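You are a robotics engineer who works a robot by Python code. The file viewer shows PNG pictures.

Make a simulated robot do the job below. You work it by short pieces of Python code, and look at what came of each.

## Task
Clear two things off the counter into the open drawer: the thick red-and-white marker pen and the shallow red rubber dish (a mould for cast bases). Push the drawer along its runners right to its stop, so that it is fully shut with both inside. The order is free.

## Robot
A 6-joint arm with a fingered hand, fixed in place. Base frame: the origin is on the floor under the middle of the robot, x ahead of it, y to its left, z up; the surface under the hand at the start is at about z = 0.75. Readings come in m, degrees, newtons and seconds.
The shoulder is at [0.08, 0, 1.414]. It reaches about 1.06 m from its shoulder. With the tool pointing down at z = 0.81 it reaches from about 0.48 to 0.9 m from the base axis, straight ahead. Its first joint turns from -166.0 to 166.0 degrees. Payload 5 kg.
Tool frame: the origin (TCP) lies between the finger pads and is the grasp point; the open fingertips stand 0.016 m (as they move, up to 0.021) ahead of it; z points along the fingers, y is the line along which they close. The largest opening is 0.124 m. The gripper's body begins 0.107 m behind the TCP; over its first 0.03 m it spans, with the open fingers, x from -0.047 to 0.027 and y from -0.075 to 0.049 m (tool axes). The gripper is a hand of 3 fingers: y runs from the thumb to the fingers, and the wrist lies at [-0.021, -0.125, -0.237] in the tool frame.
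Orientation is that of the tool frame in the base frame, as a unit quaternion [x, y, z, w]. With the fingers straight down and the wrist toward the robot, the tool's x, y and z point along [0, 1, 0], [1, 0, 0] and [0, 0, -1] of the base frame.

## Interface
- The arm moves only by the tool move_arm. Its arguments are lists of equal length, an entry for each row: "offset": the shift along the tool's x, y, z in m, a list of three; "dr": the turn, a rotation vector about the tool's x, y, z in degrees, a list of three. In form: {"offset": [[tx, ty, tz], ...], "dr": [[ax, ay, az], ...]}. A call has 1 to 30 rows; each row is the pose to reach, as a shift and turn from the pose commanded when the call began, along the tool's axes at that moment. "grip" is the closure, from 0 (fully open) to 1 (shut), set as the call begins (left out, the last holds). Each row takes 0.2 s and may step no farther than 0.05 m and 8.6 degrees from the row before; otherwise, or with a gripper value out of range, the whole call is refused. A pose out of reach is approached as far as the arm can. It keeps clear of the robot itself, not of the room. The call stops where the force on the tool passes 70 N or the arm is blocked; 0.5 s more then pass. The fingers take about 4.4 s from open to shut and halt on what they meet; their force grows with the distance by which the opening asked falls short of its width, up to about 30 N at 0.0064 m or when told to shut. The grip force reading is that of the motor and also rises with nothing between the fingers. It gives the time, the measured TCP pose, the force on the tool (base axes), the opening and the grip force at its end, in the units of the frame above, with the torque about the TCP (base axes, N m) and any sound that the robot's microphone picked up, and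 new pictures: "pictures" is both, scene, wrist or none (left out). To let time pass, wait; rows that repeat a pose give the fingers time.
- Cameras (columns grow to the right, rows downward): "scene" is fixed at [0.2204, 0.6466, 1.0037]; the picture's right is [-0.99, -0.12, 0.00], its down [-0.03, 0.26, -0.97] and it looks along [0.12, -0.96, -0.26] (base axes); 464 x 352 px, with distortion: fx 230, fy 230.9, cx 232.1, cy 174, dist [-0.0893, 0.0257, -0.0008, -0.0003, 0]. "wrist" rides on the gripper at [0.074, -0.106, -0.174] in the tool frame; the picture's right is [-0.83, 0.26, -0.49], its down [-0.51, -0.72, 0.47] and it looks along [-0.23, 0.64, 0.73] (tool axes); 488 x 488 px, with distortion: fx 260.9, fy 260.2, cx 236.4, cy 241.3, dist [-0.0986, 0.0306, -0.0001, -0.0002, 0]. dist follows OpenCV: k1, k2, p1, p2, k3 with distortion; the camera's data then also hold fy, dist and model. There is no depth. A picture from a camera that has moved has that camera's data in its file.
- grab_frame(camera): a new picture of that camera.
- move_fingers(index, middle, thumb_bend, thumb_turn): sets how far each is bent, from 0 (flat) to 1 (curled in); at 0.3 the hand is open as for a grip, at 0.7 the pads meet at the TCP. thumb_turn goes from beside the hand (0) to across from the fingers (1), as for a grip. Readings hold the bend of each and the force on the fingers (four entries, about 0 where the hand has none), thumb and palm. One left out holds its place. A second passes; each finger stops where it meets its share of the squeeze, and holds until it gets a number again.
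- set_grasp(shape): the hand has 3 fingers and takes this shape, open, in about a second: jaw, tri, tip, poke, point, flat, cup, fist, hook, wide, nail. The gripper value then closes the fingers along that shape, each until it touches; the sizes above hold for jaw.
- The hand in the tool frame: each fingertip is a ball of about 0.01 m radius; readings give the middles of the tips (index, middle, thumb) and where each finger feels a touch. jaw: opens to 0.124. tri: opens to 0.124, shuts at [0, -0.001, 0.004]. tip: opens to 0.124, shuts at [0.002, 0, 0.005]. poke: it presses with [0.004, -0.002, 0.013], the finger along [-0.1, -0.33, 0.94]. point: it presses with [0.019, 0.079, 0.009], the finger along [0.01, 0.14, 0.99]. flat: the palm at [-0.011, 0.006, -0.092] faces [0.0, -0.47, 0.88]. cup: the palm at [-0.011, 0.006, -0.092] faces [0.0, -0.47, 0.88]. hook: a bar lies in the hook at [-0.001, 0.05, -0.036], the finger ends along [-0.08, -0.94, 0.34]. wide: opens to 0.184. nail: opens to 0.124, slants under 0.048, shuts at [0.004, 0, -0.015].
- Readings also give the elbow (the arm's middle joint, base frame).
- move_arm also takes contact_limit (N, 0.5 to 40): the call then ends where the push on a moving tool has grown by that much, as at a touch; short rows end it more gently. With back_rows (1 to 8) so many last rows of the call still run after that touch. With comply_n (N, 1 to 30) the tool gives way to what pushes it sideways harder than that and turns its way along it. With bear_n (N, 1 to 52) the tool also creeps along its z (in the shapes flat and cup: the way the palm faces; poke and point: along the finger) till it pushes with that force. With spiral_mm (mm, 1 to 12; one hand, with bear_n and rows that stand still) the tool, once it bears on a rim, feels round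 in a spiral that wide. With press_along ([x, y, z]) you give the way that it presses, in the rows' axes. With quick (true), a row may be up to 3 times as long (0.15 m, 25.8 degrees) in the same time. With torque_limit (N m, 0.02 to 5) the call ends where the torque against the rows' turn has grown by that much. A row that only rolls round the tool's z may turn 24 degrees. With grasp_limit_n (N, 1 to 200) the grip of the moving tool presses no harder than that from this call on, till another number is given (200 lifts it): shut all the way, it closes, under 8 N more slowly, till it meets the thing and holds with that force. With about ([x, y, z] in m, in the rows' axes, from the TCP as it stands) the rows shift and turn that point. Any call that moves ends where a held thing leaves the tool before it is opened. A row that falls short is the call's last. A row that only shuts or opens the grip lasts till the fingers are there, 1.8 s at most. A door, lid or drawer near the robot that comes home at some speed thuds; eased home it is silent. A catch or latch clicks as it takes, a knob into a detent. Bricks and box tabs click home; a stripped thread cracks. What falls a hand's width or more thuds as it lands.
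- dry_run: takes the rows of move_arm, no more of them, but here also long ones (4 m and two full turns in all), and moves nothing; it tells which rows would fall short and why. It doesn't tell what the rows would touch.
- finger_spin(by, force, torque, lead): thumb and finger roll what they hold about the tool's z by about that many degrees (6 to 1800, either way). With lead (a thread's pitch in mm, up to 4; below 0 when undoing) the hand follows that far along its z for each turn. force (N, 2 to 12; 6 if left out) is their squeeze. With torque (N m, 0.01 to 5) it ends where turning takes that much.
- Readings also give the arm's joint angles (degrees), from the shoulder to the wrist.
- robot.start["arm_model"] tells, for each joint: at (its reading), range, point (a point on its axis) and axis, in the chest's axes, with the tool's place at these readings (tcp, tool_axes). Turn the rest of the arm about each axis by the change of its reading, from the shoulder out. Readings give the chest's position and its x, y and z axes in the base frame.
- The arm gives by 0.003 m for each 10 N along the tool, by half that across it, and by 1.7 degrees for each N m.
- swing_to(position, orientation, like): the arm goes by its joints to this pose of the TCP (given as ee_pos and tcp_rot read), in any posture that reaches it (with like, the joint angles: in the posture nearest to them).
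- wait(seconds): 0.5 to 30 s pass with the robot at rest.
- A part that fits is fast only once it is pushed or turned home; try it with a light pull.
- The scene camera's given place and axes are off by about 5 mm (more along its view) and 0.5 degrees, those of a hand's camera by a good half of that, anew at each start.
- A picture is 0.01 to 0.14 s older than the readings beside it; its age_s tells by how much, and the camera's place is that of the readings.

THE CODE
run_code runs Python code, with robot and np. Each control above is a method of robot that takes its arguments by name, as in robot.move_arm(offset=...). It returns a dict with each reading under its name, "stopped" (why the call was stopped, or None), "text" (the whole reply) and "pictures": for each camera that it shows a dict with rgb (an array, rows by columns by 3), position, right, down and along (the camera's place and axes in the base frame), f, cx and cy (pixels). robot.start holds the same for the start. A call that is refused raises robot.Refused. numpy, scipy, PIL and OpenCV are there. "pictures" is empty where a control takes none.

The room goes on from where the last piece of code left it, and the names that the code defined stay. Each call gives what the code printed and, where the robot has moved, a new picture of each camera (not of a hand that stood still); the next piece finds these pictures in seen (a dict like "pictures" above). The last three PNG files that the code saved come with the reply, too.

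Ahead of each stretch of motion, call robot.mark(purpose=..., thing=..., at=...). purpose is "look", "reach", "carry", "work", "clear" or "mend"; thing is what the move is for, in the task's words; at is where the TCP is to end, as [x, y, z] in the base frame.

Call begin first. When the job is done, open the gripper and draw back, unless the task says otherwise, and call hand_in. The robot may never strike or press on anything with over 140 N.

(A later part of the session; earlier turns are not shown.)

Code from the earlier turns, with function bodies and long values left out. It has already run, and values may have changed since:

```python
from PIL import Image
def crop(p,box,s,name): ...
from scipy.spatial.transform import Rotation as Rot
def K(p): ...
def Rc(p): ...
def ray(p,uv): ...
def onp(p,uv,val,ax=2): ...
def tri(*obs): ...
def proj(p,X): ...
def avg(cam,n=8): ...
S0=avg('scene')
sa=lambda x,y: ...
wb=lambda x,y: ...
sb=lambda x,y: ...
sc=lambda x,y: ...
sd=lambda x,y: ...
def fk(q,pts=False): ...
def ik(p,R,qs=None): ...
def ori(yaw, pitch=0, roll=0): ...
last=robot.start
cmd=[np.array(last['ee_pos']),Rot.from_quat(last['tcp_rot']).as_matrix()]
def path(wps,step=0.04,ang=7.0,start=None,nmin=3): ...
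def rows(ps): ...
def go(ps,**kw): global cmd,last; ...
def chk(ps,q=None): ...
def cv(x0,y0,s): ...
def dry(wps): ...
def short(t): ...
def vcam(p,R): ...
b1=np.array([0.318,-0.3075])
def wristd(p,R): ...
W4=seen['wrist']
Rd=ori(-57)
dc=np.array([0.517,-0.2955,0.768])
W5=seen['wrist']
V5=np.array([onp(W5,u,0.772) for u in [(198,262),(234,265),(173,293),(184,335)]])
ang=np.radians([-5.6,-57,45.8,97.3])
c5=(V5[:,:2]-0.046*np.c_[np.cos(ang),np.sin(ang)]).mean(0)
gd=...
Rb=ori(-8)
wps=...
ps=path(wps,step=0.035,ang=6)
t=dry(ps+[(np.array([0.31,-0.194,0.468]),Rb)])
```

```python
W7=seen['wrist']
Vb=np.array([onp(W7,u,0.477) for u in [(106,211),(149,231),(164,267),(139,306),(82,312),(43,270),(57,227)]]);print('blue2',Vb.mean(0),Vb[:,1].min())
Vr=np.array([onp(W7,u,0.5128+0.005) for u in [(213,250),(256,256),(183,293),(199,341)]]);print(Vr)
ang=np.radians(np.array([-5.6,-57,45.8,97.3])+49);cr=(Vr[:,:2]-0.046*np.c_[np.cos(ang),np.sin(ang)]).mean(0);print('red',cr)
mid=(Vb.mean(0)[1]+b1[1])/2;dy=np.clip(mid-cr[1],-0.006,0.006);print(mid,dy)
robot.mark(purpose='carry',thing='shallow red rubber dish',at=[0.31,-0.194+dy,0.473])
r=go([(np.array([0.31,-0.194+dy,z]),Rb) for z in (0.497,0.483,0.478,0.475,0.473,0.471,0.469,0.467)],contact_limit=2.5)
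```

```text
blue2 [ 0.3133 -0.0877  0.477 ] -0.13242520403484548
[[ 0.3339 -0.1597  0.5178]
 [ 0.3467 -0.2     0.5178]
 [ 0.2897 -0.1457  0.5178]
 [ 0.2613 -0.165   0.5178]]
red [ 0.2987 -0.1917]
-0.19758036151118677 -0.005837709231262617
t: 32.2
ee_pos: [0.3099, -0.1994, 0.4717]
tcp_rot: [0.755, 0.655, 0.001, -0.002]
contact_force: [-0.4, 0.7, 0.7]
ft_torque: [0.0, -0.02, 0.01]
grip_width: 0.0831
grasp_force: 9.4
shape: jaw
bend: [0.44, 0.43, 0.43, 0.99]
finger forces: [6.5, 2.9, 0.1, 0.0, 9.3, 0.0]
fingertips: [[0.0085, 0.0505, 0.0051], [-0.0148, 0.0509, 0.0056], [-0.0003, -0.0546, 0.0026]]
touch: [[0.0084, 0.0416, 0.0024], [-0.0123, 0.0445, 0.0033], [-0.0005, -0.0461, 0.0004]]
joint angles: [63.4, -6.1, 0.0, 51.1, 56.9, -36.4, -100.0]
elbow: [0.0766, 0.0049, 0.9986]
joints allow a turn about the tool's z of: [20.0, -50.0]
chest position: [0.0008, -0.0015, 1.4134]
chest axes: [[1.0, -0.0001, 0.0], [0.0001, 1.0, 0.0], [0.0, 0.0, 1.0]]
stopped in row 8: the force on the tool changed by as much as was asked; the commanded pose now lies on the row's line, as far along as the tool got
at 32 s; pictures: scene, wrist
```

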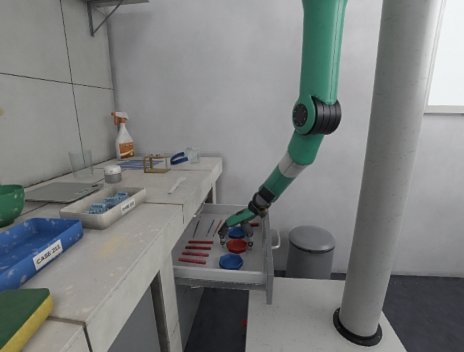

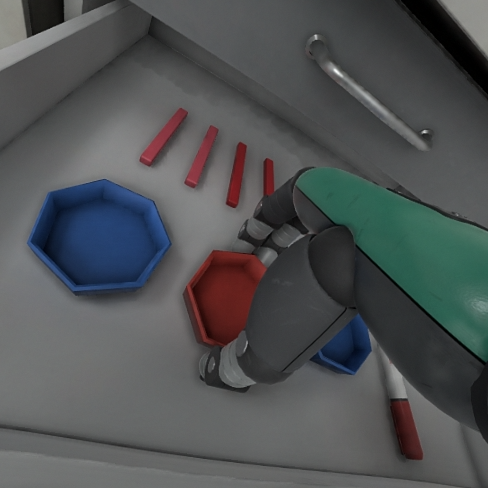

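```python
W8=seen['wrist']
robot.mark(purpose='clear',thing='shallow red rubber dish',at=[0.31,-0.2,0.58])
p=cmd[0].copy();R=cmd[1]
r=go([(p+[0,0,0.001],R)]*4,grip=0.15)
print('upper handle feet',tri((W7,(294,86)),(W8,(317,45))),tri((W7,(397,165)),(W8,(425,137))))
print('upper front bottom',onp(W8,(152,18),0.546),onp(W7,(115,42),0.546),onp(W7,(300,160),0.546),onp(W4,(152,31),0.546),onp(W4,(2,54),0.546))
TIP=np.array([-0.004,0.131,-0.025])
for yaw,pitch in [(0,0),(0,-15),(20,-10),(-15,-10)]:
    R=ori(yaw,pitch);q=np.array(last['joint angles']);print(yaw,pitch)
    w=[(np.array([x,-0.24,0.52])-R@TIP,R) for x in (0.3,0.14,0.25,0.35,0.43,0.51)]
    chk(w);print(short(dry(w)))
```

```text
t: 33.4
ee_pos: [0.3091, -0.2, 0.4723]
tcp_rot: [0.755, 0.655, 0.001, -0.002]
contact_force: [0.7, 0.1, -0.5]
mean force: [0.04, -0.1, -0.03]
ft_torque: [-0.02, -0.01, -0.01]
grip_width: 0.1038
grasp_force: 0.0
shape: jaw
bend: [0.36, 0.36, 0.37, 0.98]
finger forces: [0.0, 0.0, 0.0, 0.0, 0.1, 0.1]
fingertips: [[0.0088, 0.0627, 0.0047], [-0.0158, 0.0618, 0.0046], [-0.001, -0.0642, 0.0034]]
joint angles: [63.4, -6.2, 0.0, 51.4, 56.6, -36.5, -99.7]
elbow: [0.0783, 0.0039, 0.9981]
joints allow a turn about the tool's z of: [20.0, -60.0]
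chest position: [0.0009, -0.0015, 1.4134]
chest axes: [[1.0, -0.0001, 0.0], [0.0001, 1.0, 0.0], [0.0, 0.0, 1.0]]
upper handle feet (array([ 0.5058, -0.1752,  0.601 ]), [0.0001, 0.0001]) (array([ 0.4983, -0.3319,  0.603 ]), [0.0011, 0.0011])
upper front bottom [ 0.4852 -0.0372  0.546 ] [ 0.4937 -0.002   0.546 ] [ 0.4835 -0.2284  0.546 ] [ 0.506  -0.5582  0.546 ] [ 0.5041 -0.405   0.546 ]
0 0
[ 0.169 -0.236  0.495] [  98.   -6.    0.   56.   42.  -64. -122.] 0.0 elb [ 0.08 -0.    1.  ] wr [ 0.04 -0.26  0.73]
[ 0.009 -0.236  0.495] [ 128.    4.    0.   45.   29.  -76. -142.] 0.0 elb [ 0.04 -0.06  1.  ] wr [-0.12 -0.26  0.73]
[ 0.119 -0.236  0.495] [ 109.   -4.    0.   54.   38.  -69. -128.] 0.0 elb [ 0.08 -0.01  1.  ] wr [-0.01 -0.26  0.73]
[ 0.219 -0.236  0.495] [  87.   -6.    0.   56.   45.  -58. -114.] 0.0 elb [0.08 0.   1.  ] wr [ 0.09 -0.26  0.73]
[ 0.299 -0.236  0.495] [  70.   -4.    0.   54.   49.  -48. -103.] 0.0 elb [ 0.09 -0.01  1.  ] wr [ 0.17 -0.26  0.73]
[ 0.379 -0.236  0.495] [ 56.   2.   0.  48.  52. -39. -94.] 0.0 elb [ 0.11 -0.05  1.  ] wr [ 0.25 -0.26  0.73]
every row is in reach
0 -15
[ 0.167 -0.236  0.53 ] [ 84. -12.   0.  74.  25. -62. -96.] 0.0 elb [0.08 0.05 1.  ] wr [ 0.11 -0.26  0.79]
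[ 0.007 -0.236  0.53 ] [ 117.   -8.    0.   70.   20.  -74. -125.] 0.0 elb [0.09 0.02 1.  ] wr [-0.05 -0.26  0.79]
[ 0.117 -0.236  0.53 ] [  95.  -12.    0.   74.   24.  -66. -106.] 0.0 elb [0.09 0.05 1.  ] wr [ 0.06 -0.26  0.79]
[ 0.217 -0.236  0.53 ] [ 73. -11.   0.  73.  25. -58. -86.] 0.0 elb [0.07 0.04 1.  ] wr [ 0.16 -0.26  0.79]
[ 0.297 -0.236  0.53 ] [ 58.  -7.   0.  69.  24. -53. -71.] 0.0 elb [0.08 0.01 1.  ] wr [ 0.24 -0.26  0.79]
[ 0.377 -0.236  0.53 ] [ 47.   0.   0.  62.  21. -49. -60.] 0.0 elb [ 0.11 -0.03  1.  ] wr [ 0.32 -0.26  0.79]
every row is in reach
20 -10
[ 0.173 -0.282  0.518] [  86.   -1.    0.   59.   28.  -69. -118.] 0.0 elb [ 0.08 -0.04  1.  ] wr [ 0.1  -0.33  0.77]
[ 0.013 -0.282  0.518] [ 113.    3.    0.   55.   20.  -78. -140.] 0.0 elb [ 0.06 -0.06  1.  ] wr [-0.06 -0.33  0.77]
[ 0.123 -0.282  0.518] [  95.   -1.    0.   59.   26.  -73. -125.] 0.0 elb [ 0.08 -0.04  1.  ] wr [ 0.05 -0.33  0.77]
[ 0.223 -0.282  0.518] [  77.    0.    0.   58.   30.  -66. -112.] 0.0 elb [ 0.09 -0.04  1.  ] wr [ 0.15 -0.33  0.77]
[ 0.303 -0.282  0.518] [  65.    4.    0.   53.   32.  -60. -102.] 0.0 elb [ 0.11 -0.07  1.  ] wr [ 0.23 -0.33  0.77]
[ 0.383 -0.282  0.518] [ 55.  12.   0.  44.  33. -53. -95.] 0.0 elb [ 0.15 -0.1   1.01] wr [ 0.31 -0.33  0.77]
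every row is in reach
-15 -10
[ 0.172 -0.202  0.518] [ 88. -18.   0.  75.  33. -54. -92.] 0.0 elb [0.08 0.09 1.01] wr [ 0.09 -0.2   0.77]
[ 0.012 -0.202  0.518] [ 127.  -11.    0.   70.   26.  -72. -124.] 0.0 elb [0.11 0.03 1.  ] wr [-0.07 -0.2   0.77]
[ 0.122 -0.202  0.518] [ 102.  -17.    0.   75.   32.  -60. -104.] 0.0 elb [0.1  0.08 1.01] wr [ 0.04 -0.2   0.77]
[ 0.222 -0.202  0.518] [ 74. -17.   0.  74.  32. -48. -79.] 0.0 elb [0.06 0.08 1.  ] wr [ 0.14 -0.2   0.77]
[ 0.302 -0.202  0.518] [ 56. -12.   0.  71.  27. -41. -58.] 0.0 elb [0.05 0.04 1.  ] wr [ 0.22 -0.2   0.77]
[ 0.382 -0.202  0.518] [ 43.  -6.   0.  65.  21. -37. -42.] 0.0 elb [ 0.08 -0.    1.  ] wr [ 0.3  -0.2   0.77]
every row is in reach
at 33 s; pictures: scene, wrist
```

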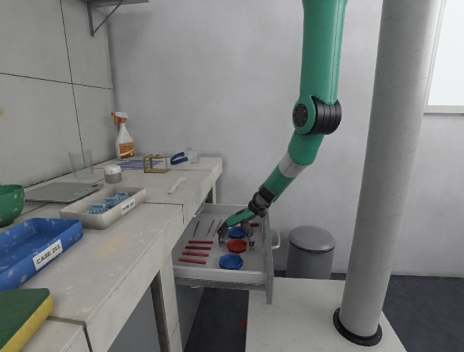

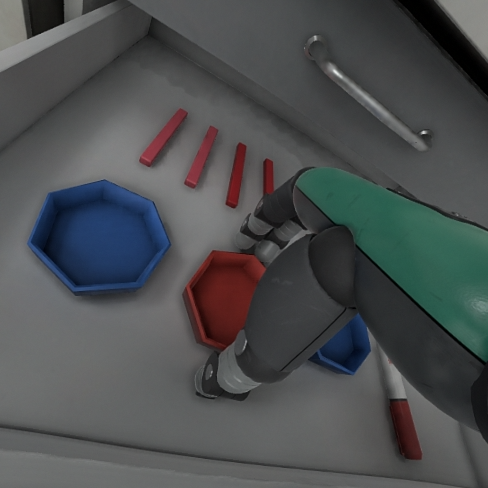

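```python
R0d=ori(0);p=cmd[0].copy()
wps=[(p+[-0.001,0,0.045],cmd[1]),(np.array([0.285,-0.205,0.575]),ori(-6)),(np.array([0.19,-0.225,0.59]),ori(-3)),(np.array([0.07,-0.243,0.58]),R0d),(np.array([0.008,-0.246,0.525]),R0d)]
ps=path(wps,step=0.032)
t=dry(ps);print(len(ps),t)
for a,b in ps: print(a.round(3))
if t.startswith('every'):
    robot.mark(purpose='reach',thing='drawer',at=wps[-1][0].tolist())
    r=go(ps)
    last=robot.set_grasp(shape='flat');print(last['text'])
```

```text
14 every row is in reach
fingertips at the last pose, as now bent (base frame): [[0.07, -0.237, 0.519], [0.069, -0.262, 0.519], [-0.057, -0.247, 0.52]]
[ 0.31  -0.199  0.49 ]
[ 0.309 -0.199  0.517]
[ 0.3   -0.201  0.553]
[ 0.283 -0.205  0.576]
[ 0.257 -0.211  0.584]
[ 0.221 -0.219  0.588]
[ 0.186 -0.226  0.59 ]
[ 0.153 -0.232  0.589]
[ 0.119 -0.237  0.587]
[ 0.087 -0.241  0.583]
[ 0.059 -0.244  0.576]
[ 0.033 -0.245  0.556]
[ 0.016 -0.246  0.535]
[ 0.008 -0.246  0.525]
t: 36.5
ee_pos: [0.0067, -0.2457, 0.523]
tcp_rot: [0.707, 0.707, 0.003, 0.003]
contact_force: [-0.2, 0.1, -0.6]
ft_torque: [0.0, 0.03, 0.0]
grip_width: 0.104
grasp_force: 0.2
shape: jaw
bend: [0.36, 0.36, 0.37, 0.98]
finger forces: [0.0, 0.0, 0.0, 0.1, 0.1, 0.0]
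fingertips: [[0.0081, 0.062, 0.0047], [-0.0158, 0.0618, 0.0046], [-0.0004, -0.0638, 0.0028]]
joint angles: [126.8, 1.8, 0.0, 53.9, 29.5, -81.6, -138.1]
elbow: [0.0479, -0.041, 0.9978]
joints allow a turn about the tool's z of: [100.0, -60.0]
chest position: [0.0009, -0.0015, 1.4134]
chest axes: [[1.0, -0.0001, 0.0], [0.0001, 1.0, 0.0], [0.0, 0.0, 1.0]]
t: 37.4
ee_pos: [0.0071, -0.2453, 0.5229]
tcp_rot: [0.707, 0.707, 0.003, 0.002]
contact_force: [0.7, -0.6, -0.6]
ft_torque: [0.0, 0.0, -0.01]
grip_width: 0.119
grasp_force: 0.0
shape: flat
bend: [0.02, 0.01, 0.32, 0.17]
finger forces: [0.0, 0.0, 0.1, 0.1, 0.1, 0.0]
fingertips: [[0.0157, 0.116, -0.0264], [-0.015, 0.1292, -0.021], [0.0571, 0.065, -0.0559]]
joint angles: [126.7, 1.7, 0.0, 54.1, 29.5, -81.5, -137.8]
elbow: [0.049, -0.0419, 1.0006]
chest position: [0.0008, -0.0015, 1.4134]
chest axes: [[1.0, -0.0001, 0.0], [0.0001, 1.0, 0.0], [0.0, 0.0, 1.0]]
at 37 s; pictures: scene, wrist
```

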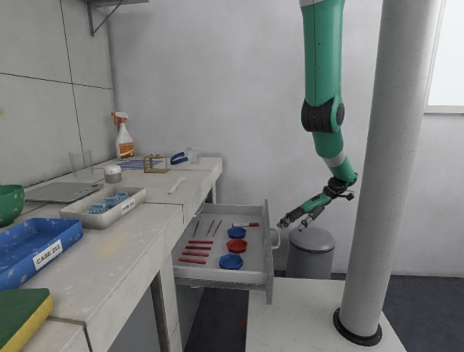

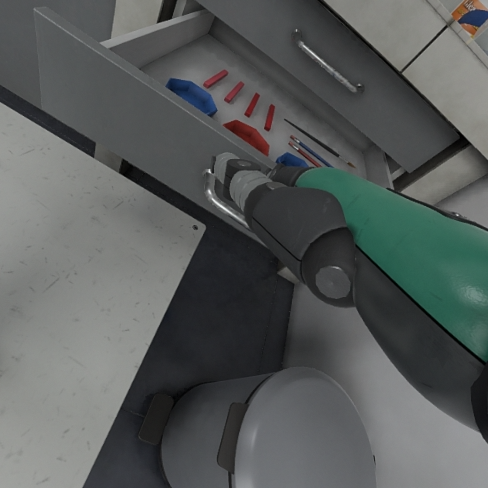

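```python
W9=seen['wrist']
print('upper handle feet',tri((W9,(297,35)),(W8,(317,45))),tri((W9,(359,87)),(W8,(425,137))),'upper corner',tri((W9,(409,174)),(W4,(152,31))),'front near corner',onp(W9,(35,9),0.172,0))
robot.mark(purpose='work',thing='drawer',at=[0.367,-0.243,0.499])
ps=[(np.array(p),R0d) for p in [(0.015,-0.244,0.51),(0.023,-0.243,0.501),(0.033,-0.243,0.499),(0.045,-0.243,0.499),(0.055,-0.243,0.499)]]
r=go(ps,contact_limit=25)
```

```text
upper handle feet (array([ 0.5192, -0.178 ,  0.6   ]), [0.001, 0.001]) (array([ 0.5031, -0.3341,  0.6041]), [0.0019, 0.0019]) upper corner (array([ 0.5157, -0.5762,  0.5407]), [0.0026, 0.0026]) front near corner [0.172  0.0569 0.5335]
t: 40.4
ee_pos: [0.0534, -0.2428, 0.4973]
tcp_rot: [0.707, 0.707, 0.002, 0.002]
contact_force: [-3.6, 0.5, 0.3]
ft_torque: [-0.05, -0.11, 0.01]
grip_width: 0.0
grasp_force: 0.1
shape: flat
bend: [0.0, 0.01, 0.7, 0.0]
finger forces: [0.0, 3.8, 0.0, 0.0, 0.0, 0.0]
fingertips: [[0.016, 0.1198, -0.029], [-0.0145, 0.1269, -0.0193], [0.0511, 0.0691, -0.0583]]
touch: [-, [-0.0122, 0.1378, -0.0194], -]
joint angles: [120.2, 1.1, 0.0, 49.3, 33.1, -74.2, -136.2]
elbow: [0.0582, -0.0388, 1.0016]
joints allow a turn about the tool's z of: [90.0, -70.0]
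chest position: [0.0008, -0.0016, 1.4134]
chest axes: [[1.0, -0.0001, 0.0001], [0.0001, 1.0, 0.0], [-0.0001, 0.0, 1.0]]
at 40 s; pictures: scene, wrist
```

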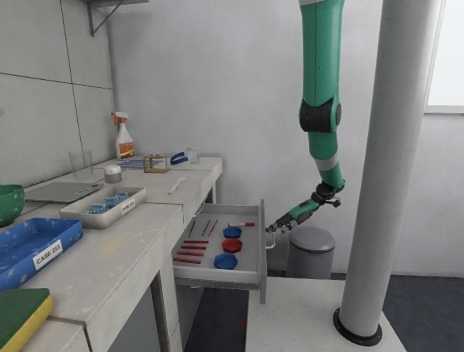

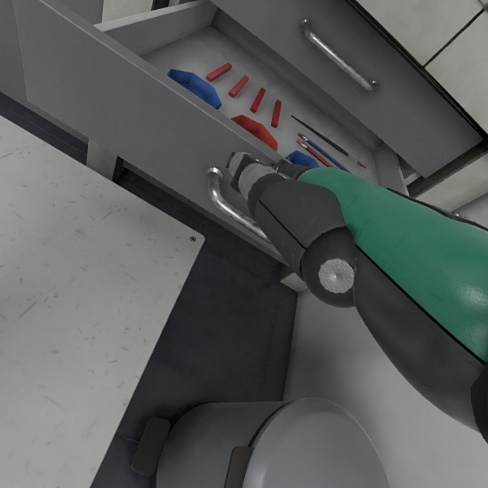

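```python
w=np.array([.25,.5,.8]+[1]*11+[.8,.55,.35,.2]);xs=0.055+np.cumsum(w)/w.sum()*(0.335-0.055)
ps=[(np.array([x,-0.243,0.499]),R0d) for x in xs]
t=dry(ps+[(np.array([0.39,-0.243,0.499]),R0d)]);print(t)
if t.startswith('every'): r=go(ps)
```

```text
every row is in reach
fingertips at the last pose, as now bent (base frame): [[0.507, -0.225, 0.53], [0.516, -0.256, 0.519], [0.457, -0.19, 0.558]]
t: 44.5
ee_pos: [0.335, -0.2416, 0.4967]
tcp_rot: [0.709, 0.705, 0.002, 0.003]
contact_force: [-3.9, 0.2, 0.6]
ft_torque: [0.02, -0.13, -0.22]
grip_width: 0.0
grasp_force: 0.0
shape: flat
bend: [0.0, 0.0, 0.7, 0.0]
finger forces: [0.0, 3.8, 0.0, 0.0, 0.0, 0.0]
fingertips: [[0.016, 0.1198, -0.029], [-0.0149, 0.1319, -0.0246], [0.0511, 0.0691, -0.0583]]
touch: [-, [-0.01, 0.1434, -0.0233], -]
joint angles: [63.8, -1.1, 0.0, 51.9, 50.7, -44.5, -99.0]
elbow: [0.0937, -0.028, 0.9968]
joints allow a turn about the tool's z of: [30.0, -50.0]
chest position: [0.0008, -0.0015, 1.4134]
chest axes: [[1.0, -0.0001, 0.0001], [0.0001, 1.0, 0.0], [-0.0001, 0.0, 1.0]]
at 44 s; pictures: scene, wrist
```

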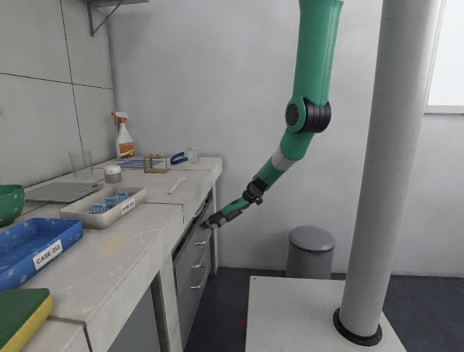

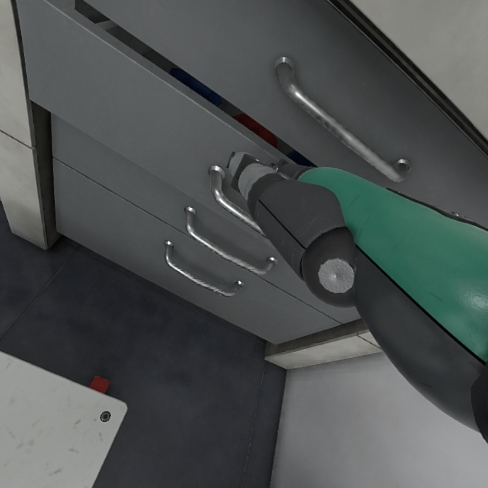

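```python
W10=seen['wrist']
print(tri((W9,(297,35)),(W10,(284,66))),tri((W9,(359,87)),(W10,(404,165))))
robot.mark(purpose='work',thing='drawer',at=[0.372,-0.243,0.499])
ps=[(np.array([x,-0.243,0.499]),R0d) for x in np.r_[0.345,0.355,0.36,np.arange(0.364,0.393,0.003)]]
r=go(ps,contact_limit=10)
```

```text
(array([ 0.5054, -0.1764,  0.6028]), [0.0015, 0.0015]) (array([ 0.4975, -0.3325,  0.6068]), [0.0, 0.0])
t: 47.3
ee_pos: [0.3712, -0.2404, 0.5003]
tcp_rot: [0.709, 0.706, 0.002, 0.007]
contact_force: [-8.1, 0.2, 0.2]
ft_torque: [-0.03, -0.28, -0.21]
grip_width: 0.0
grasp_force: 0.1
shape: flat
bend: [0.0, 0.01, 0.7, 0.0]
finger forces: [0.0, 7.6, 0.0, 0.1, 0.0, 0.0]
fingertips: [[0.016, 0.1198, -0.029], [-0.0154, 0.1288, -0.0218], [0.0511, 0.0691, -0.0583]]
touch: [-, [-0.0107, 0.14, -0.0203], -]
joint angles: [58.0, 1.1, 0.0, 49.5, 52.3, -40.7, -95.8]
elbow: [0.1026, -0.0381, 0.9997]
joints allow a turn about the tool's z of: [30.0, -40.0]
chest position: [0.0008, -0.0015, 1.4134]
chest axes: [[1.0, -0.0001, 0.0001], [0.0001, 1.0, 0.0], [-0.0001, 0.0, 1.0]]
heard: click
stopped in row 10: the force on the tool changed by as much as was asked; the commanded pose now lies on the row's line, as far along as the tool got
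at 47 s; pictures: scene, wrist
```

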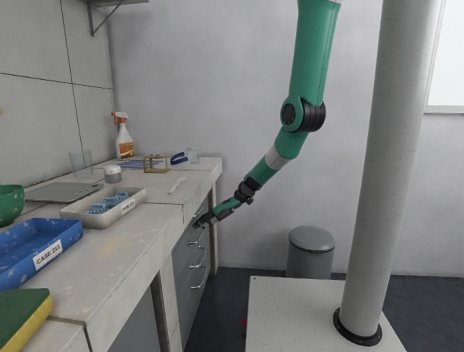

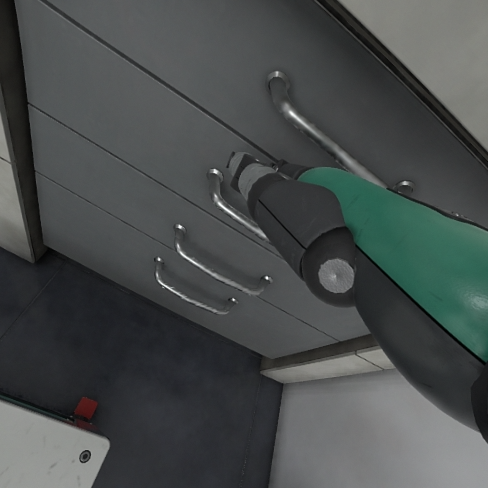

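```python
W11=seen['wrist']
e=np.array([0.23,-0.25,0.58])
robot.mark(purpose='clear',thing='drawer',at=e.tolist())
ps=path([(np.array([0.325,-0.242,0.508]),R0d),(e,R0d)],step=0.03)
t=dry(ps);print(t)
if t.startswith('every'): r=go(ps,grip=0.0)
W12=avg('wrist',4);S12=avg('scene',6)
crop(W12,(0,0,488,488),2,'a.png')
Image.fromarray(np.hstack([S0['rgb'][100:352,60:290],S12['rgb'][100:352,60:290]])).resize((1380,756),Image.BICUBIC).save('b.png')
```

```text
every row is in reach
fingertips at the last pose, as now bent (base frame): [[0.351, -0.236, 0.609], [0.361, -0.267, 0.601], [0.301, -0.201, 0.638]]
t: 49.2
ee_pos: [0.2324, -0.2536, 0.5809]
tcp_rot: [0.704, 0.71, -0.002, -0.001]
contact_force: [0.6, 0.9, 0.6]
ft_torque: [0.04, 0.01, -0.01]
grip_width: 0.0
grasp_force: 0.1
shape: flat
bend: [0.0, 0.0, 0.7, 0.0]
finger forces: [0.0, 0.1, 0.0, 0.0, 0.0, 0.0]
fingertips: [[0.016, 0.1198, -0.029], [-0.0144, 0.1309, -0.0238], [0.0511, 0.0691, -0.0583]]
joint angles: [83.9, -12.1, 0.0, 79.2, 39.6, -68.5, -99.8]
elbow: [0.0754, 0.0502, 0.9981]
joints allow a turn about the tool's z of: [50.0, -110.0]
chest position: [0.0009, -0.0015, 1.4134]
chest axes: [[1.0, -0.0001, 0.0], [0.0001, 1.0, 0.0], [0.0, 0.0, 1.0]]
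at 49 s; pictures: scene, wrist, a.png, b.png
```

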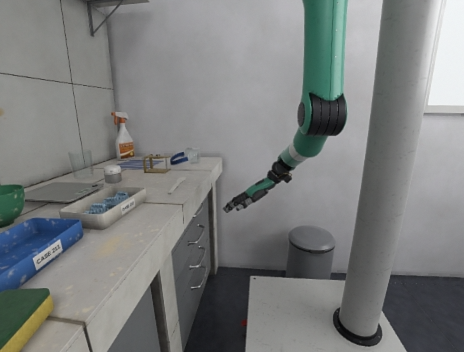

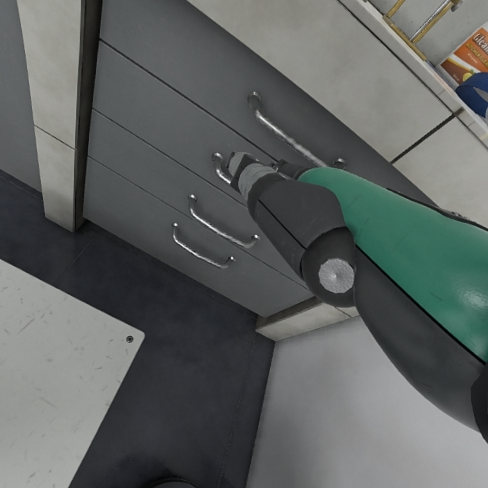

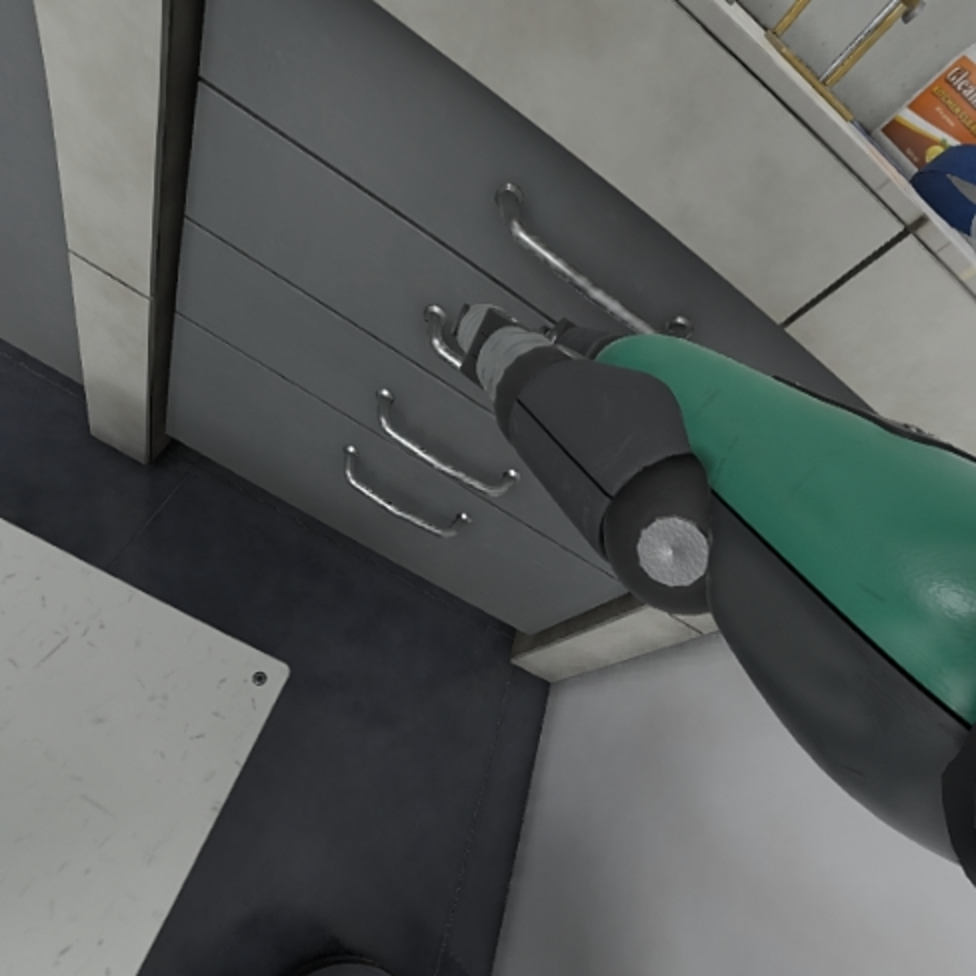

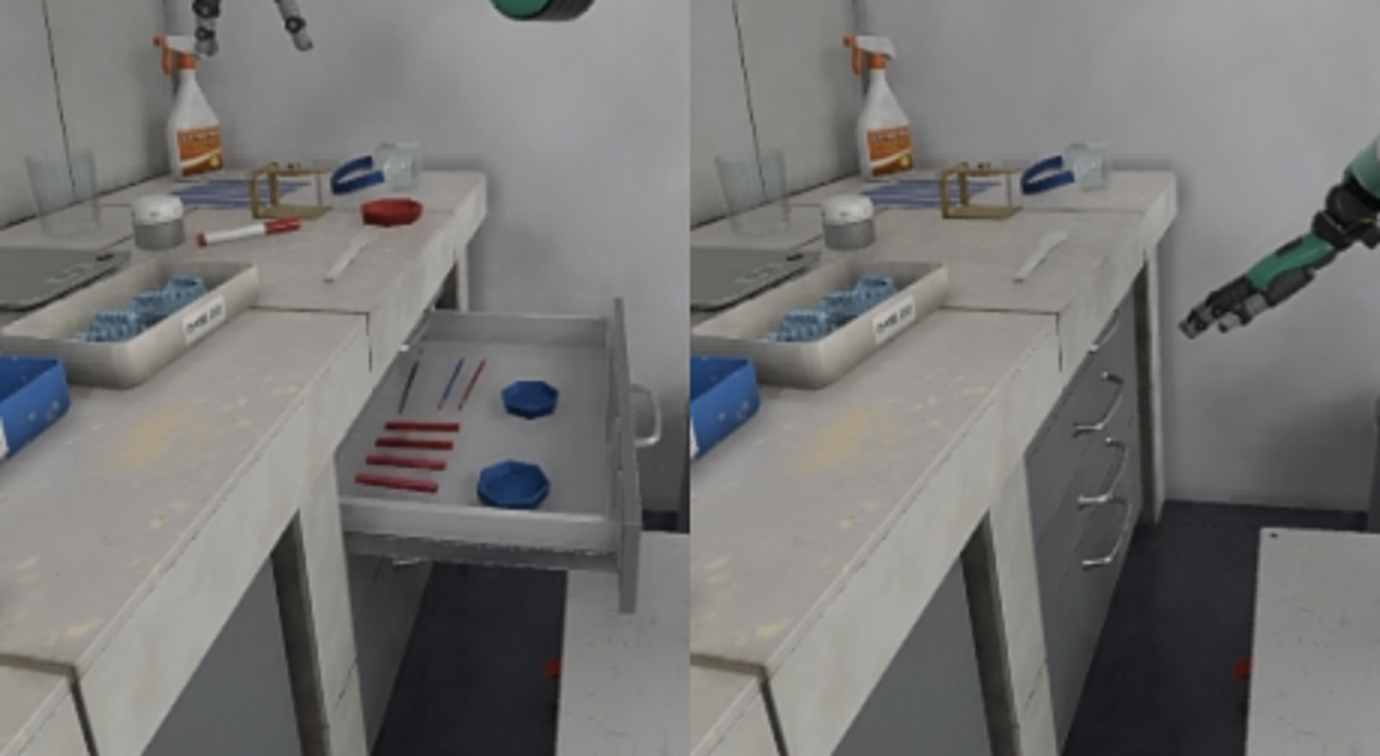

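Request:
hand_in()

```text
Handed in.
```

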